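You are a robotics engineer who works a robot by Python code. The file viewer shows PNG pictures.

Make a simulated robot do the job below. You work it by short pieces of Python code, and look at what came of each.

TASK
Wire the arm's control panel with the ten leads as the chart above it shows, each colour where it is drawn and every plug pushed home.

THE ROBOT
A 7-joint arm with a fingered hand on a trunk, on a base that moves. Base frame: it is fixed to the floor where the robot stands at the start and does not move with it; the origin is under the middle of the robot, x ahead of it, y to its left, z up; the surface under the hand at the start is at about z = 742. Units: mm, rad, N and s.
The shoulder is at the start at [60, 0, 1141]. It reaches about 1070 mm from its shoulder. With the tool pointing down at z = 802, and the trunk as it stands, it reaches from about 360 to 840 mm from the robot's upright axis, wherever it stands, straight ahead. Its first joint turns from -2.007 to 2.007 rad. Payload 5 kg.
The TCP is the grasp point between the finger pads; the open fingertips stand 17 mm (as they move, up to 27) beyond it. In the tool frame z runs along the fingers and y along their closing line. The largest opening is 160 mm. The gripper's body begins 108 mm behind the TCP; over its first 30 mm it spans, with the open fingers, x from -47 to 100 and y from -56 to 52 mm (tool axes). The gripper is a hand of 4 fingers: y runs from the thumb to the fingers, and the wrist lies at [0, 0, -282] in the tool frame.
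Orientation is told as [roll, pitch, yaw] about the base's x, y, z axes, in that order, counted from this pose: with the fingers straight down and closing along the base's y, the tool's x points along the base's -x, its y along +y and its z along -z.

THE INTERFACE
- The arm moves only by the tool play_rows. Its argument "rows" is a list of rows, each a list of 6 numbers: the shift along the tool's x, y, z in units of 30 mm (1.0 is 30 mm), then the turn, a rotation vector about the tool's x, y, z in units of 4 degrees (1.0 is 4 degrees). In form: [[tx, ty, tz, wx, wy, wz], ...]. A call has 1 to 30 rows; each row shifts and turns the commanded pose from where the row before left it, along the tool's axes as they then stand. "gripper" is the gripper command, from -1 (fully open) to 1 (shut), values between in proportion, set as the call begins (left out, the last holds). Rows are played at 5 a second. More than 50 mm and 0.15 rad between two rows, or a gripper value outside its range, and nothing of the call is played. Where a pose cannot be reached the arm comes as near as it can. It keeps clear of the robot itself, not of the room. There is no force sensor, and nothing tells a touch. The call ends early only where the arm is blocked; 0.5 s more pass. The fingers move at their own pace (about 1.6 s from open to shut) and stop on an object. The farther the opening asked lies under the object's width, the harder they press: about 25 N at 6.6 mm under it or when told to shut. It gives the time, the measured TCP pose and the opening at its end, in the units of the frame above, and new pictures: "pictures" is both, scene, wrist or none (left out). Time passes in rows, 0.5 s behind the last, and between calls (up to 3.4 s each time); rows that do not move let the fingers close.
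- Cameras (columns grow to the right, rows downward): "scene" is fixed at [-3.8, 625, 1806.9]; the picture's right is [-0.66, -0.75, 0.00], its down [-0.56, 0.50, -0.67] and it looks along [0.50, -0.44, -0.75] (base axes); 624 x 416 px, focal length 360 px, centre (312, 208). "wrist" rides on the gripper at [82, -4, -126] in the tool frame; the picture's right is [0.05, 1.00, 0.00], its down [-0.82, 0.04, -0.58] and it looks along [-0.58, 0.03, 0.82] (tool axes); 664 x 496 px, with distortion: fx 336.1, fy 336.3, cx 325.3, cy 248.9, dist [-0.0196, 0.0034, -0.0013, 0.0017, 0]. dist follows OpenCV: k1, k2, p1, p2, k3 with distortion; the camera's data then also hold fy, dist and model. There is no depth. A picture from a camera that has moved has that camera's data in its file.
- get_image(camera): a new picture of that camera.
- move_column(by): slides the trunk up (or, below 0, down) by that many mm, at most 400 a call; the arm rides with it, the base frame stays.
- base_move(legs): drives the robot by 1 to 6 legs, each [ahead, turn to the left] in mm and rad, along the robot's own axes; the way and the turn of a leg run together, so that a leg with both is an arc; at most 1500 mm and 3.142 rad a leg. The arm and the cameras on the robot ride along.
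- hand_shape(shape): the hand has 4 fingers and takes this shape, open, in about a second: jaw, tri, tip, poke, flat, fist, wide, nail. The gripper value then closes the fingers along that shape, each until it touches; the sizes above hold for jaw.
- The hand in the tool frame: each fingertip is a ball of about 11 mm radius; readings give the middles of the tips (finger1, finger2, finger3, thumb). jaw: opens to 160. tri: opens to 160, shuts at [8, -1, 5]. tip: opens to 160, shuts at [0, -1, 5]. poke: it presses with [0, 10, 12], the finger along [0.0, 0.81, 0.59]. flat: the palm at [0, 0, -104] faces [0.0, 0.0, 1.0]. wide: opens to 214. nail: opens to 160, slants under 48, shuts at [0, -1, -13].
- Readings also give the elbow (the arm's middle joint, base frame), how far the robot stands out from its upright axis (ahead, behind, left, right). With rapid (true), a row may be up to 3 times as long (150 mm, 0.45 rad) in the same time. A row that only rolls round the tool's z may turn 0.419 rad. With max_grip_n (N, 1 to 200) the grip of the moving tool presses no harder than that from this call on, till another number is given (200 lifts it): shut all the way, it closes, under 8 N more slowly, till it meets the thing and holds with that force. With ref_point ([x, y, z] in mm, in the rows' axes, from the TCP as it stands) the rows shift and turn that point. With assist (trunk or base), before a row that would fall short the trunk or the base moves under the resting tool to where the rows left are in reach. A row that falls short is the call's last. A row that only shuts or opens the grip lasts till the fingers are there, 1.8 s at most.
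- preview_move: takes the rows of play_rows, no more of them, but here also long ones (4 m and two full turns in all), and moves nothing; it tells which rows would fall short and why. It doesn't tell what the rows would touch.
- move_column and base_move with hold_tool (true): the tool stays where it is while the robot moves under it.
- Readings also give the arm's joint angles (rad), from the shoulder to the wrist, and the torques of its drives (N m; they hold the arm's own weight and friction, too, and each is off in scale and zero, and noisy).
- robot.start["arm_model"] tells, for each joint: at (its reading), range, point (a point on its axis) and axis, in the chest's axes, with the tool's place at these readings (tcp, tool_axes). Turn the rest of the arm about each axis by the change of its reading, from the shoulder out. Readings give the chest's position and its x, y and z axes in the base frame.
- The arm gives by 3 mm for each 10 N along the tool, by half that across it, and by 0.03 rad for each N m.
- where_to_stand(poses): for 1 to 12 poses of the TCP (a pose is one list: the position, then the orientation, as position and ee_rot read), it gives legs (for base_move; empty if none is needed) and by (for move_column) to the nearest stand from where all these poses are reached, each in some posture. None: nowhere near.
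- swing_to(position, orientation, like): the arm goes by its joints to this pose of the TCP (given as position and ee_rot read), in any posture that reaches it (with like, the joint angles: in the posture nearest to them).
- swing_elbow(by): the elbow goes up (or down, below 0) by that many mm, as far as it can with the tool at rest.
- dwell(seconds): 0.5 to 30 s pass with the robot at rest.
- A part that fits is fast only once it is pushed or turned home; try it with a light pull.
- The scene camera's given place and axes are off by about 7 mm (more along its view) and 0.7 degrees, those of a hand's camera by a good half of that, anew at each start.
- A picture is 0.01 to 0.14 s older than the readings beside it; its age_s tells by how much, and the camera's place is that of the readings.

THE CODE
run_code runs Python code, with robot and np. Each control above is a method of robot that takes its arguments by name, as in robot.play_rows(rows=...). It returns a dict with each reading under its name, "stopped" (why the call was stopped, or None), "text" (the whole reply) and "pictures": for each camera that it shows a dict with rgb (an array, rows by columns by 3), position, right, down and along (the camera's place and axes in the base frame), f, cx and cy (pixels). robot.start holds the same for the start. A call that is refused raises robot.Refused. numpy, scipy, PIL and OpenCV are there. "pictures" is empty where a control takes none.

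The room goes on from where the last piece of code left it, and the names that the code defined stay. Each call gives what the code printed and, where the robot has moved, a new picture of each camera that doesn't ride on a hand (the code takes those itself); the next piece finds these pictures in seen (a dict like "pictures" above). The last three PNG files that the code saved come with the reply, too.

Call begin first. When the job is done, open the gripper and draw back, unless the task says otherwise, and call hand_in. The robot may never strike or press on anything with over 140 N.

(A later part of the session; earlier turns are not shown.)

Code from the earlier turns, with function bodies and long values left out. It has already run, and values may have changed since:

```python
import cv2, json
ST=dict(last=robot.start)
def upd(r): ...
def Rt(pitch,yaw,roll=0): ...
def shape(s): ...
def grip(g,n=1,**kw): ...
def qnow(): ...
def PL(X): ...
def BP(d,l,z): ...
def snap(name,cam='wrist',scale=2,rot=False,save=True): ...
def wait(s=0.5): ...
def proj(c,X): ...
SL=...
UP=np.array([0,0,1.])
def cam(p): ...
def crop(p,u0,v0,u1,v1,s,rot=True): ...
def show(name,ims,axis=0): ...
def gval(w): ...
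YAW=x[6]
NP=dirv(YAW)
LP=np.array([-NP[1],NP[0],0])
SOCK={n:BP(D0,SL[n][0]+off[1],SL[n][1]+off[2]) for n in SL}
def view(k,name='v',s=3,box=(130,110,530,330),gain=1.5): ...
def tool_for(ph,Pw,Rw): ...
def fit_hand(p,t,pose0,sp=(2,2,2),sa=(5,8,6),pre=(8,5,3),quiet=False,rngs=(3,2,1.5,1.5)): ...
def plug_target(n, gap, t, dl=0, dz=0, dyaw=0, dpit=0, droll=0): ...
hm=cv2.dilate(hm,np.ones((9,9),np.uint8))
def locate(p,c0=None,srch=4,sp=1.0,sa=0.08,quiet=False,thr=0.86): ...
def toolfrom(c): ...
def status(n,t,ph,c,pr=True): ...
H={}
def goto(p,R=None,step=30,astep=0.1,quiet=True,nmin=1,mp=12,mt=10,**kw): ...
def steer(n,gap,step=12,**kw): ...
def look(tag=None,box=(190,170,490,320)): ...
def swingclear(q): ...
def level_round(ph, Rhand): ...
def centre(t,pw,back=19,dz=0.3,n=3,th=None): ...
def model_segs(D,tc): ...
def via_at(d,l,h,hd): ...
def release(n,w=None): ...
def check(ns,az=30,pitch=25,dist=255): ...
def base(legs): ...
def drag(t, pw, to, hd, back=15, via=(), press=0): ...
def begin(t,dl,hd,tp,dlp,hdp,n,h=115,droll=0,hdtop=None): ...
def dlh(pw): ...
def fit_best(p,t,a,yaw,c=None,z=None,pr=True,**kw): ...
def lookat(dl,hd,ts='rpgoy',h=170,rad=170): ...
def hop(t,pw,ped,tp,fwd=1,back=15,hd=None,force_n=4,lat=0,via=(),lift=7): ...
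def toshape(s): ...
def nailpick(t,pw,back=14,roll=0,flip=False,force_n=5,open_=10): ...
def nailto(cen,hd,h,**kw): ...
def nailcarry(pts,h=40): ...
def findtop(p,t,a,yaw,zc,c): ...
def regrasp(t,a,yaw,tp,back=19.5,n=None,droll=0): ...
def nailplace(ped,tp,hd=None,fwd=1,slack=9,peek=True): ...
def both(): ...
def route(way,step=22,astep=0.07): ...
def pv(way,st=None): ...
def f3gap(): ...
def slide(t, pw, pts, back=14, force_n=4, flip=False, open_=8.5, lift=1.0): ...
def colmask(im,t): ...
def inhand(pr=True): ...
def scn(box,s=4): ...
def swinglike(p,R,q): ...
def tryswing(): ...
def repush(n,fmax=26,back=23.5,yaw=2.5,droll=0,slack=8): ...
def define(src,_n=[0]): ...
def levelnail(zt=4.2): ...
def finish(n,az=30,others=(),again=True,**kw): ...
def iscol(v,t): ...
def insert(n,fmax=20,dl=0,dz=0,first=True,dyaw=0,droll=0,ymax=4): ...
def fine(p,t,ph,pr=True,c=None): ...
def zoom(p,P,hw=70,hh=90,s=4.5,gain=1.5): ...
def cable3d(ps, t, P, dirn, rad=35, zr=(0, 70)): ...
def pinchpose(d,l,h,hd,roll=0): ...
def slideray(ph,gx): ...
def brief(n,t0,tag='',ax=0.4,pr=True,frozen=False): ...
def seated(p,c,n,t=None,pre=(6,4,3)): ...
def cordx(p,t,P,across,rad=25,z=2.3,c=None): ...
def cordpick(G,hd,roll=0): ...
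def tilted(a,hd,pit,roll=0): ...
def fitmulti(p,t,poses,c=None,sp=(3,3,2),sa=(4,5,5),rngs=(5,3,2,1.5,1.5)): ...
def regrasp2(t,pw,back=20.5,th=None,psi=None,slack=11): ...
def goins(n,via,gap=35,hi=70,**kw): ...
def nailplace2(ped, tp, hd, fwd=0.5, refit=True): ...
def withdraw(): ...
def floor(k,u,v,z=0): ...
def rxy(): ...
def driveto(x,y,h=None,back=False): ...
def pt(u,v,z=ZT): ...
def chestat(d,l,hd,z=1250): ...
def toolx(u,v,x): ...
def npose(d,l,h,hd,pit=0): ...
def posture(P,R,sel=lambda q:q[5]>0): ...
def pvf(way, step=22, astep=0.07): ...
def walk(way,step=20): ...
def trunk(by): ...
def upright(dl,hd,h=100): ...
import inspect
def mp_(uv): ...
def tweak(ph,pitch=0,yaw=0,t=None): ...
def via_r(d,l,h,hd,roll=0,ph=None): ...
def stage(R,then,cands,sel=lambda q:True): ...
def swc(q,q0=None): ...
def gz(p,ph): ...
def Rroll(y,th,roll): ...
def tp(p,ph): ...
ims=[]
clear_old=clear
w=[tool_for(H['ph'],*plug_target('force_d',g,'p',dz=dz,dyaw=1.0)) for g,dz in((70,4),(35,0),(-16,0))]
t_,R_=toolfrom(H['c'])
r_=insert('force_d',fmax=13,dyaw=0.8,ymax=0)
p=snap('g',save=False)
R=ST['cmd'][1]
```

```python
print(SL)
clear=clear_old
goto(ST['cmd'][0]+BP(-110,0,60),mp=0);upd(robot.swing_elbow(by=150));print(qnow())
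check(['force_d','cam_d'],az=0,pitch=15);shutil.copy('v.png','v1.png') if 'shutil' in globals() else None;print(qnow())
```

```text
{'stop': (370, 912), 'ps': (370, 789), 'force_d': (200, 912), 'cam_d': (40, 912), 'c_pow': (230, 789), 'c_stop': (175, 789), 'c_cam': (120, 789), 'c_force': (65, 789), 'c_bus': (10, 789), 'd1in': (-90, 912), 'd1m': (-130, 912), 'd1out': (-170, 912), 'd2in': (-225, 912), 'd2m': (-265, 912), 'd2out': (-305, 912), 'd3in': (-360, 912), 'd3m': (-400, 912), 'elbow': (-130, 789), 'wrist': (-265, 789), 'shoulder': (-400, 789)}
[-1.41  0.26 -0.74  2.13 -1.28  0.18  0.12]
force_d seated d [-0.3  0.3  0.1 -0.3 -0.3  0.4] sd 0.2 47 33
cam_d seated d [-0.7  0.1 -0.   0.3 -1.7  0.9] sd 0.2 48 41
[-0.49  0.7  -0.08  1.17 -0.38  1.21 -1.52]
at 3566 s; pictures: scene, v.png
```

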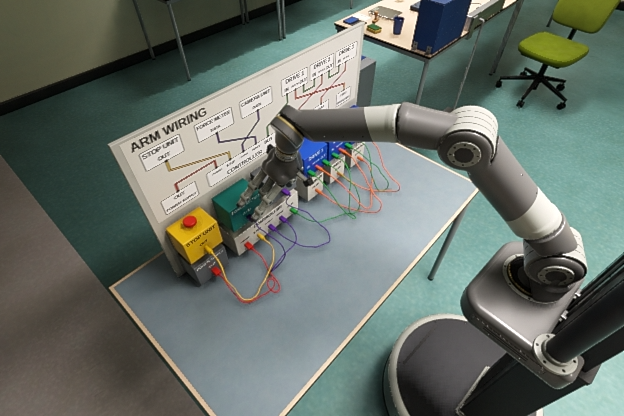

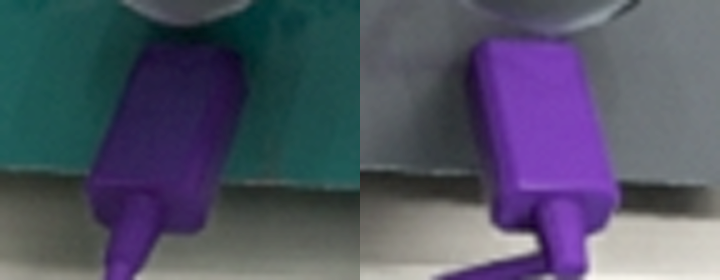

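```python
import io,contextlib
goto(BP(560,120,1010),Rt(12,YAW),step=20);shape('wide');RES={n:[] for n in SL};CROPS={}
def station(l,az,d=575,z=985,pit=14):
    R=Rt(pit,YAW+az);P=BP(d,l,z);tx=pvf([(P,R)])
    if 'every' not in tx: print('skip',l,tx[:80]);return
    goto(P,R,step=25,mp=40);wait();p=snap('i',save=False);c=locate(p,quiet=True)
    for n in SL:
        u=proj(c,SOCK[n]-14*NP);dist=np.linalg.norm(SOCK[n]-c[0])
        if not(45<u[0]<620 and 35<u[1]<460) or dist>400 or hm[max(0,int(u[1])-22):int(u[1])+22,max(0,int(u[0])-22):int(u[0])+22].any(): continue
        with contextlib.redirect_stdout(io.StringIO()): x=seated(p,c,n)
        if x is not None:
            RES[n].append(round(float(x[0]),1))
            if n not in CROPS or dist<CROPS[n][0]:
                m=u.astype(int);CROPS[n]=(dist,crop(p,m[0]-32,m[1]-28,m[0]+32,m[1]+28,4)[0][::-1,::-1])
for l,az in[(200,8),(320,15),(90,0),(-20,0),(-130,-3),(-250,-8),(-360,-14)]: station(l,az)
for n in RES: print(n,RES[n])
ims=[]
for n in SL:
    im=np.ascontiguousarray((255*np.clip(CROPS[n][1]/255*1.3,0,1)**0.8).astype(np.uint8)) if n in CROPS else np.zeros((224,256,3),np.uint8);cv2.putText(im,n,(4,18),0,0.6,(255,255,255),2);ims.append(im)
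show('v',[np.concatenate(ims[i:i+7]+[ims[0]*0]*(7-len(ims[i:i+7])),1) for i in(0,7,14)],0);print(qnow())
```

```text
Traceback (most recent call last):
  File "code398", line 15, in <module>
    for l,az in[(200,8),(320,15),(90,0),(-20,0),(-130,-3),(-250,-8),(-360,-14)]: station(l,az)
                                                                                 ~~~~~~~^^^^^^
  File "code398", line 6, in station
    goto(P,R,step=25,mp=40);wait();p=snap('i',save=False);c=locate(p,quiet=True)
                                                            ~~~~~~^^^^^^^^^^^^^^
  File "code58", line 39, in locate
    i,j=mi(l,z);ni,nj,m=int(b_/RES),int(a_/RES),int(srch/RES);l0,z0=ML0-j*RES,MZ0-i*RES
        ~~^^^^^
  File "code58", line 22, in <lambda>
    mi=lambda l,z:(int(round((MZ0-z)/RES)),int(round((ML0-l)/RES)))
                             ~~~~~~~^~~~
TypeError: unsupported operand type(s) for /: 'int' and 'dict'
at 3571 s; pictures: scene
```

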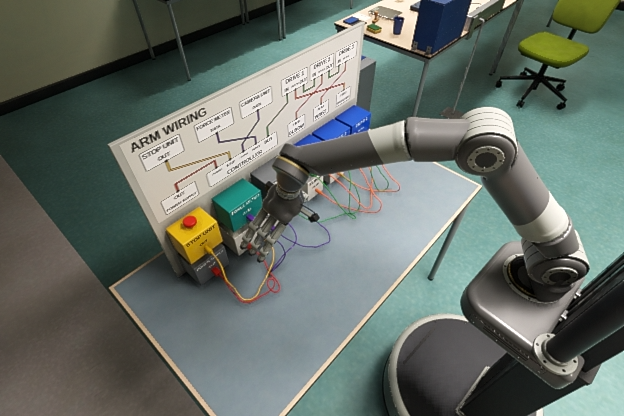

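```python
RES=0.25;SEAT={n:[] for n in SL};CROPS={}
def station(l,az,d=575,z=985,pit=14):
    R=Rt(pit,YAW+az);P=BP(d,l,z);tx=pvf([(P,R)])
    if 'every' not in tx: print('skip',l,tx[:80]);return
    goto(P,R,step=25,mp=40);wait();p=snap('i',save=False);c=locate(p,quiet=True)
    for n in SL:
        u=proj(c,SOCK[n]-14*NP);dist=np.linalg.norm(SOCK[n]-c[0])
        if not(45<u[0]<620 and 35<u[1]<460) or dist>400 or hm[max(0,int(u[1])-22):int(u[1])+22,max(0,int(u[0])-22):int(u[0])+22].any(): continue
        with contextlib.redirect_stdout(io.StringIO()): x=seated(p,c,n)
        if x is not None:
            SEAT[n].append(round(float(x[0]),1))
            if n not in CROPS or dist<CROPS[n][0]:
                m=u.astype(int);CROPS[n]=(dist,crop(p,m[0]-32,m[1]-28,m[0]+32,m[1]+28,4)[0][::-1,::-1])
for l,az in[(200,8),(320,15),(90,0),(-20,0),(-130,-3),(-250,-8),(-360,-14)]: station(l,az)
for n in SEAT: print(n,SEAT[n])
def montage():
    ims=[]
    for n in SL:
        im=np.ascontiguousarray((255*np.clip(CROPS[n][1]/255*1.3,0,1)**0.8).astype(np.uint8)) if n in CROPS else np.zeros((224,256,3),np.uint8);cv2.putText(im,n,(4,18),0,0.6,(255,255,255),2);ims.append(im)
    show('v',[np.concatenate(ims[i:i+7]+[ims[0]*0]*(7-len(ims[i:i+7])),1) for i in(0,7,14)],0)
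montage();print(qnow())
```

```text
stop [-0.7, -0.5]
ps [-0.2]
force_d [-0.5, -0.4, -0.7]
cam_d [-1.3, -1.0]
c_pow [-0.3, -0.4]
c_stop [-0.1]
c_cam [-0.7, -0.7]
c_force [-1.0]
c_bus [-1.1, -0.8]
d1in [-1.1, -1.1, -1.0]
d1m [-1.3, -1.1, -1.1]
d1out [-1.1, -1.2, -0.8]
d2in [-0.9, -0.7]
d2m [-0.7, -1.6, -0.7]
d2out [-1.0, -0.8, -0.2]
d3in [-1.5, -1.7]
d3m [-0.6, -1.2]
elbow [2.4]
wrist [-0.4, -0.6]
shoulder [1.9]
[ 0.19  0.53 -0.17  1.56 -0.08  0.96 -2.09]
at 3584 s; pictures: scene, v.png
```

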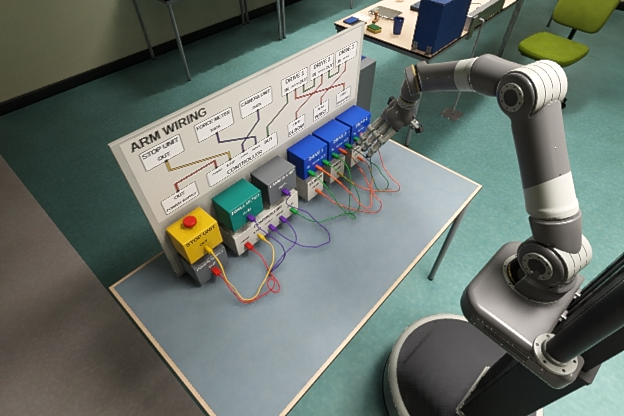

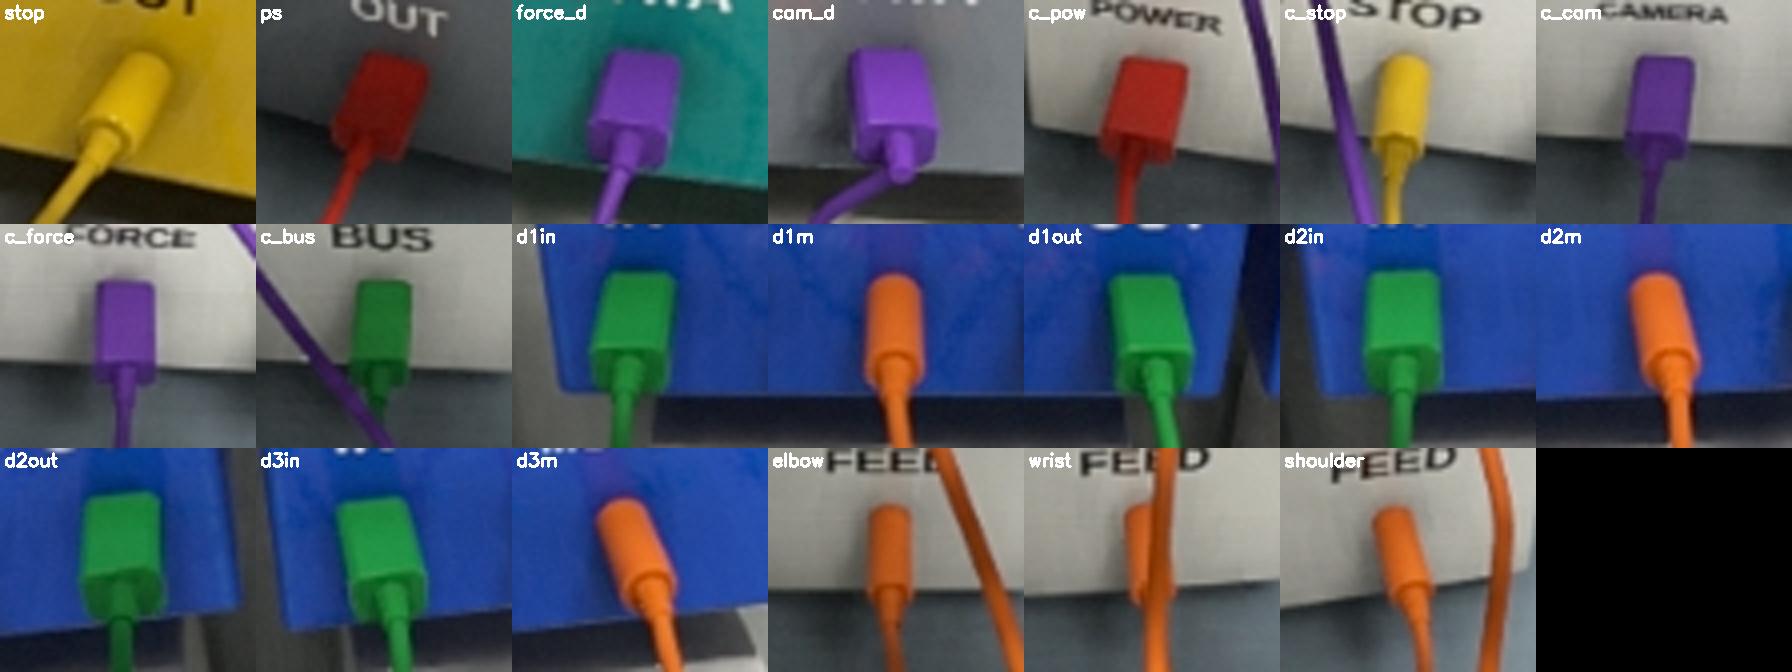

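```python
SEAT={n:[] for n in SL};CROPS={}
for l,az in[(-270,-40),(-90,-40)]: station(l,az,d=590,z=965,pit=42)
print({n:v for n,v in SEAT.items() if v},qnow())
ims=[]
for n in CROPS:
    im=np.ascontiguousarray((255*np.clip(CROPS[n][1]/255*1.3,0,1)**0.8).astype(np.uint8));cv2.putText(im,n,(4,18),0,0.6,(255,255,255),2);ims.append(im)
ims=ims+[ims[0]*0]*(-len(ims)%6);show('v',[np.concatenate(ims[i:i+6],1) for i in range(0,len(ims),6)],0)
```

```text
Traceback (most recent call last):
  File "code401", line 2, in <module>
    for l,az in[(-270,-40),(-90,-40)]: station(l,az,d=590,z=965,pit=42)
                                       ~~~~~~~^^^^^^^^^^^^^^^^^^^^^^^^^
  File "code400", line 5, in station
    goto(P,R,step=25,mp=40);wait();p=snap('i',save=False);c=locate(p,quiet=True)
    ~~~~^^^^^^^^^^^^^^^^^^^
  File "code64", line 25, in goto
    checkpath(p0,Ra,p,R,mp,mt)
    ~~~~~~~~~^^^^^^^^^^^^^^^^^
  File "code64", line 21, in checkpath
    raise Exception('CLEARANCE panel %.1f (pt %d) table %.1f (pt %d)'%(cs[:,0].min(),cs[cs[:,0].argmin(),2],cs[:,1].min(),cs[cs[:,1].argmin(),3]))
Exception: CLEARANCE panel 36.9 (pt 1) table 202.1 (pt 0)
at 3584 s; pictures: scene
```

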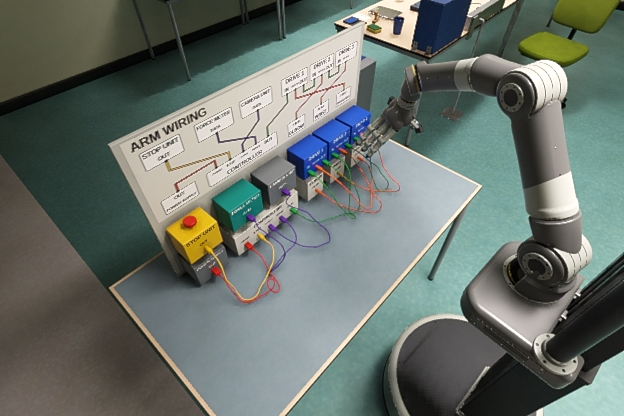

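```python
for l,az in[(-250,-40),(-70,-40)]: station(l,az,d=565,z=970,pit=42)
print({n:v for n,v in SEAT.items() if v},qnow())
ims=[]
for n in CROPS:
    im=np.ascontiguousarray((255*np.clip(CROPS[n][1]/255*1.3,0,1)**0.8).astype(np.uint8));cv2.putText(im,n,(4,18),0,0.6,(255,255,255),2);ims.append(im)
if ims: ims=ims+[ims[0]*0]*(-len(ims)%6);show('v',[np.concatenate(ims[i:i+6],1) for i in range(0,len(ims),6)],0)
```

```text
{'d1in': [-1.3], 'd1m': [-0.9], 'd1out': [-1.2], 'd2in': [-0.2, -0.8], 'd2m': [-1.3], 'd2out': [-1.1], 'd3in': [-1.7], 'd3m': [-1.5], 'elbow': [-0.2], 'wrist': [-0.9]} [-1.21  0.63 -0.98  1.97 -0.41  0.47 -0.38]
at 3589 s; pictures: scene, v.png
```

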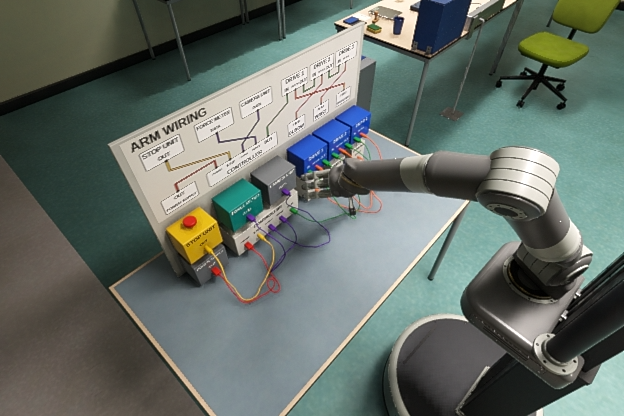

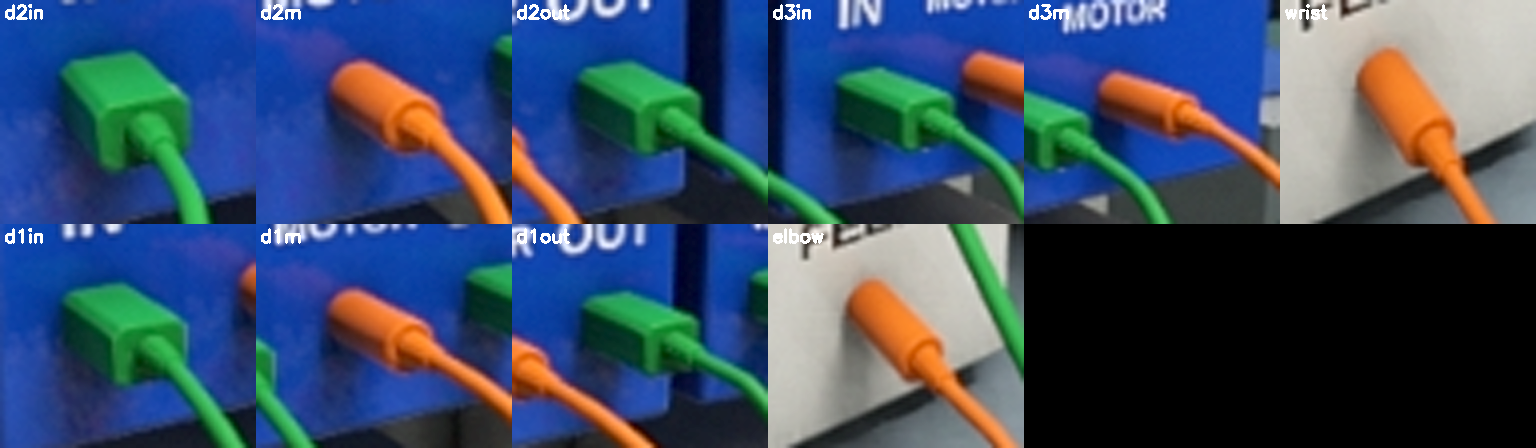

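```python
goto(BP(500,-70,1060),Rt(35,YAW-15),step=25);upd(robot.swing_elbow(by=200));print(qnow())
ims=[]
for l,az in[(-240,-5),(190,5)]:
    P=BP(590,l,1150);R=Rt(48,YAW+az);print(pvf([(P,R)]));goto(P,R,step=25,mp=60);wait();p=snap('i',save=False);c=cam(p)
    L_,Z_=np.meshgrid(np.arange(l+290,l-290,-0.6),np.arange(1310,985,-0.6));X=808*NP+L_[...,None]*LP+Z_[...,None]*UP
    uv=proj(c,X.reshape(-1,3)).reshape(L_.shape+(2,)).astype(np.float32);ims.append(cv2.remap(p['rgb'],uv[...,0],uv[...,1],cv2.INTER_CUBIC))
show('v',ims[::-1],1);print(qnow())
```

```text
[-1.31  0.05 -1.02  2.16 -0.67  0.54 -0.79]
every row is in reach
every row is in reach
[-1.44  0.4  -0.96  1.72 -0.21  0.48 -1.13]
at 3598 s; pictures: scene, v.png
```

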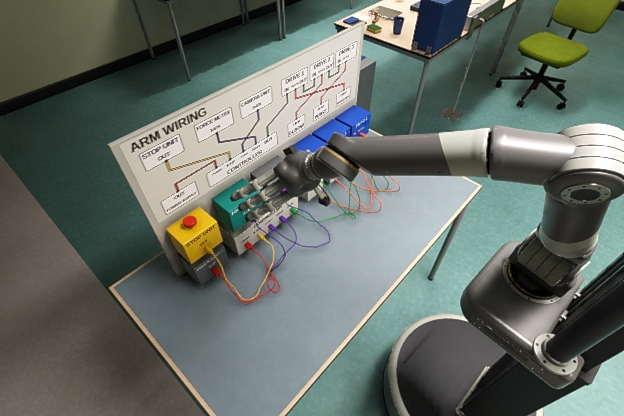

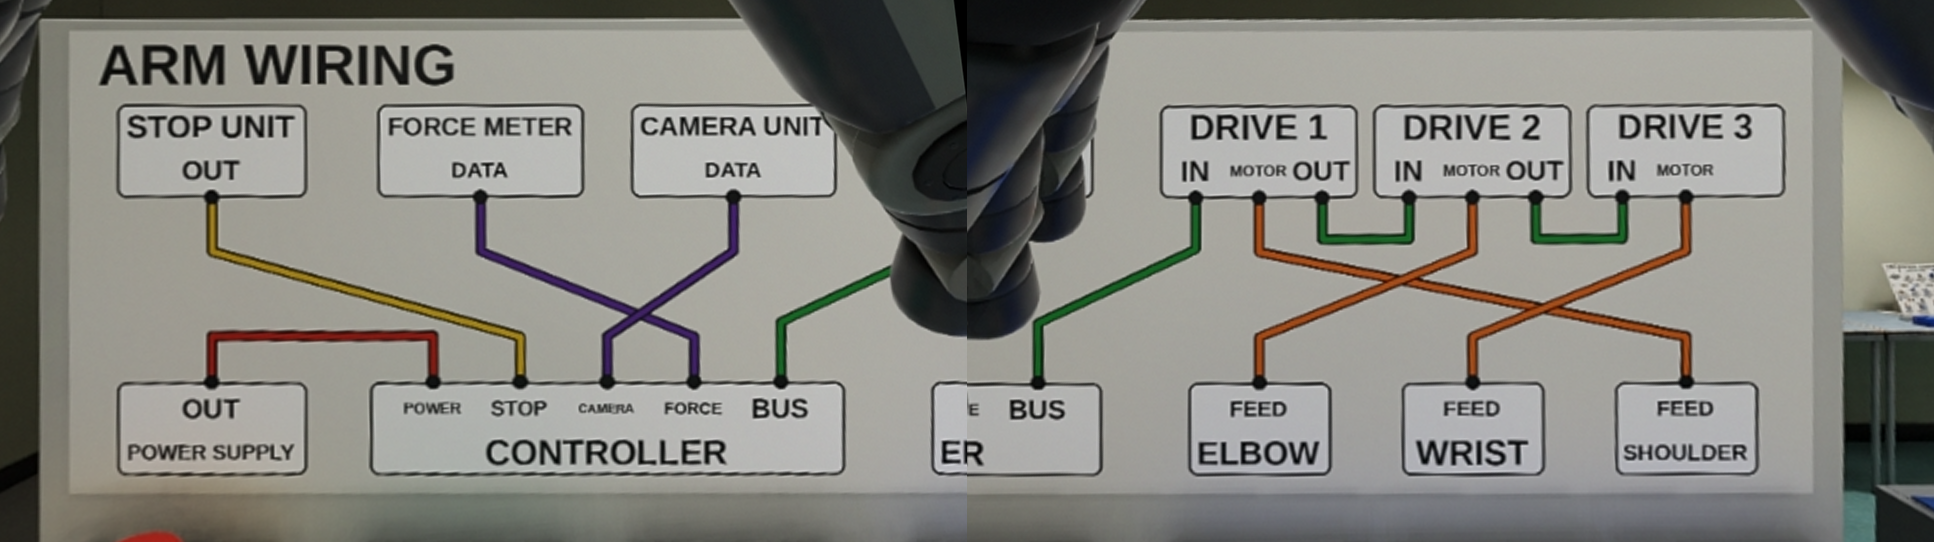

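```python
ims=[]
for l,az in[(200,5),(-230,-5)]:
    P=BP(500,l,975);R=Rt(8,YAW+az);print(pvf([(P,R)]));goto(P,R,step=25,mp=60);wait();p=snap('i',save=False);ims.append(view('i',None,2,(20,20,644,440),1.25))
show('s',[ims[0]],1);show('v',[ims[1]],1);print(qnow())
```

```text
every row is in reach
every row is in reach
[-0.42  0.43 -0.69  1.84  0.12  1.01 -2.26]
at 3605 s; pictures: scene, s.png, v.png
```

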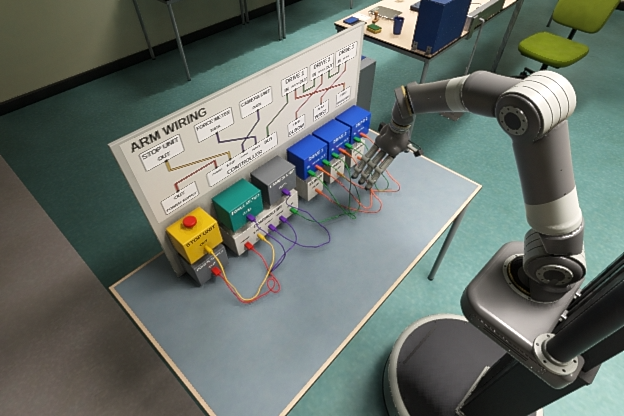

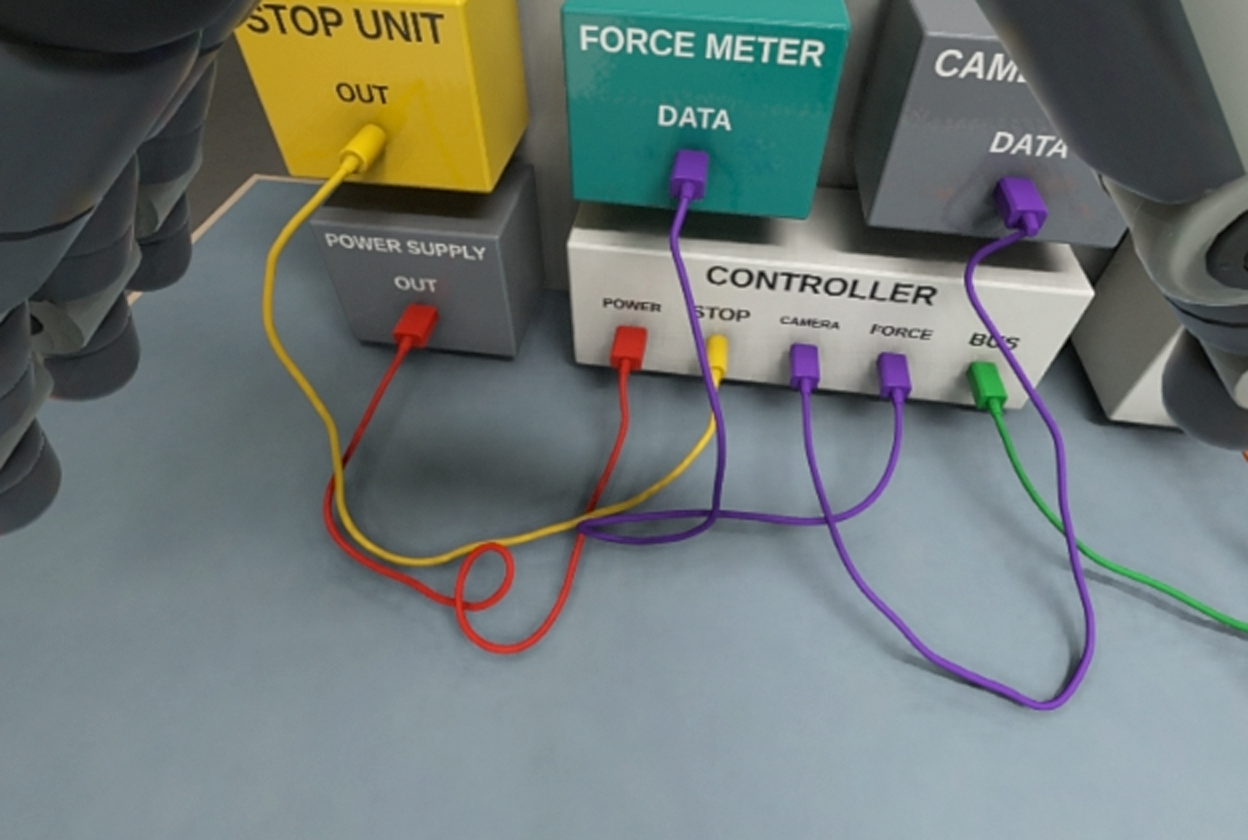

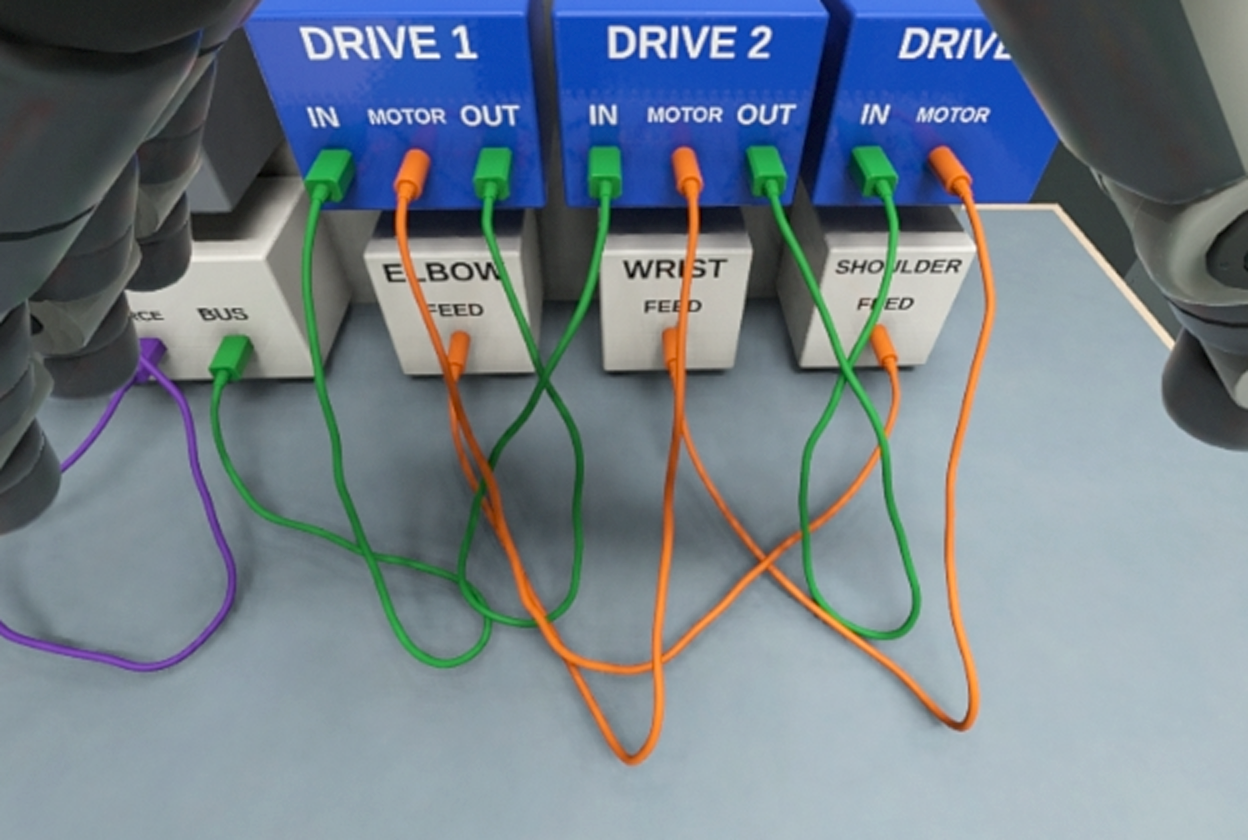

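```python
P=BP(340,-200,1080);R=Rt(0,YAW-5);print(pvf([(P,R)]));goto(P,R,step=25,mp=60);shape('jaw');grip(-1,max_grip_n=200);wait(3)
print(ST['last']['opening'],PL(ST['last']['position']),clear(*ST['cmd'])[:2]);show('v',[scn((150,90,440,320),4)],1)
```

```text
every row is in reach
159.5 [ 340.44 -199.47 1079.8 ] (np.float64(346.5416523603722), np.float64(322.2455245460761))
at 3611 s; pictures: scene, v.png
```

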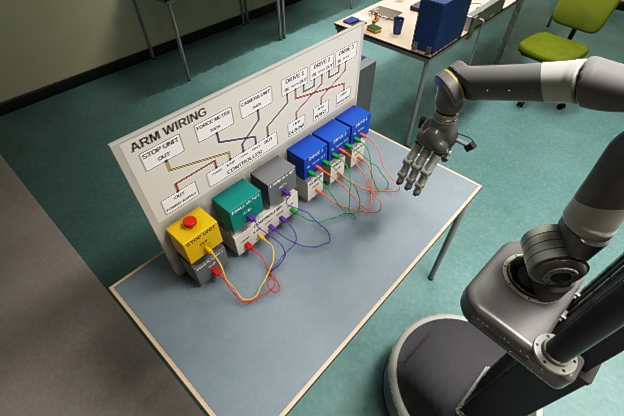

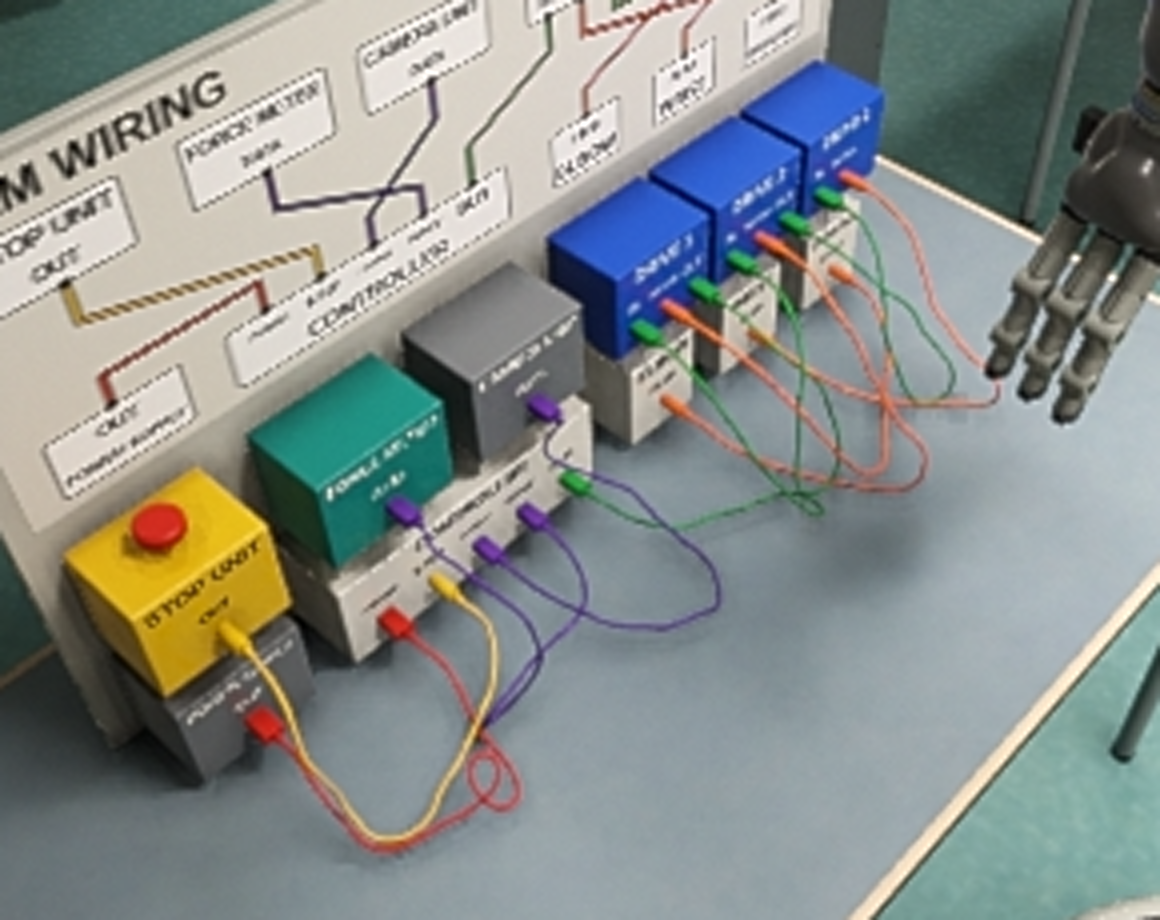

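Request:
hand_in()

```text
Handed in.
```

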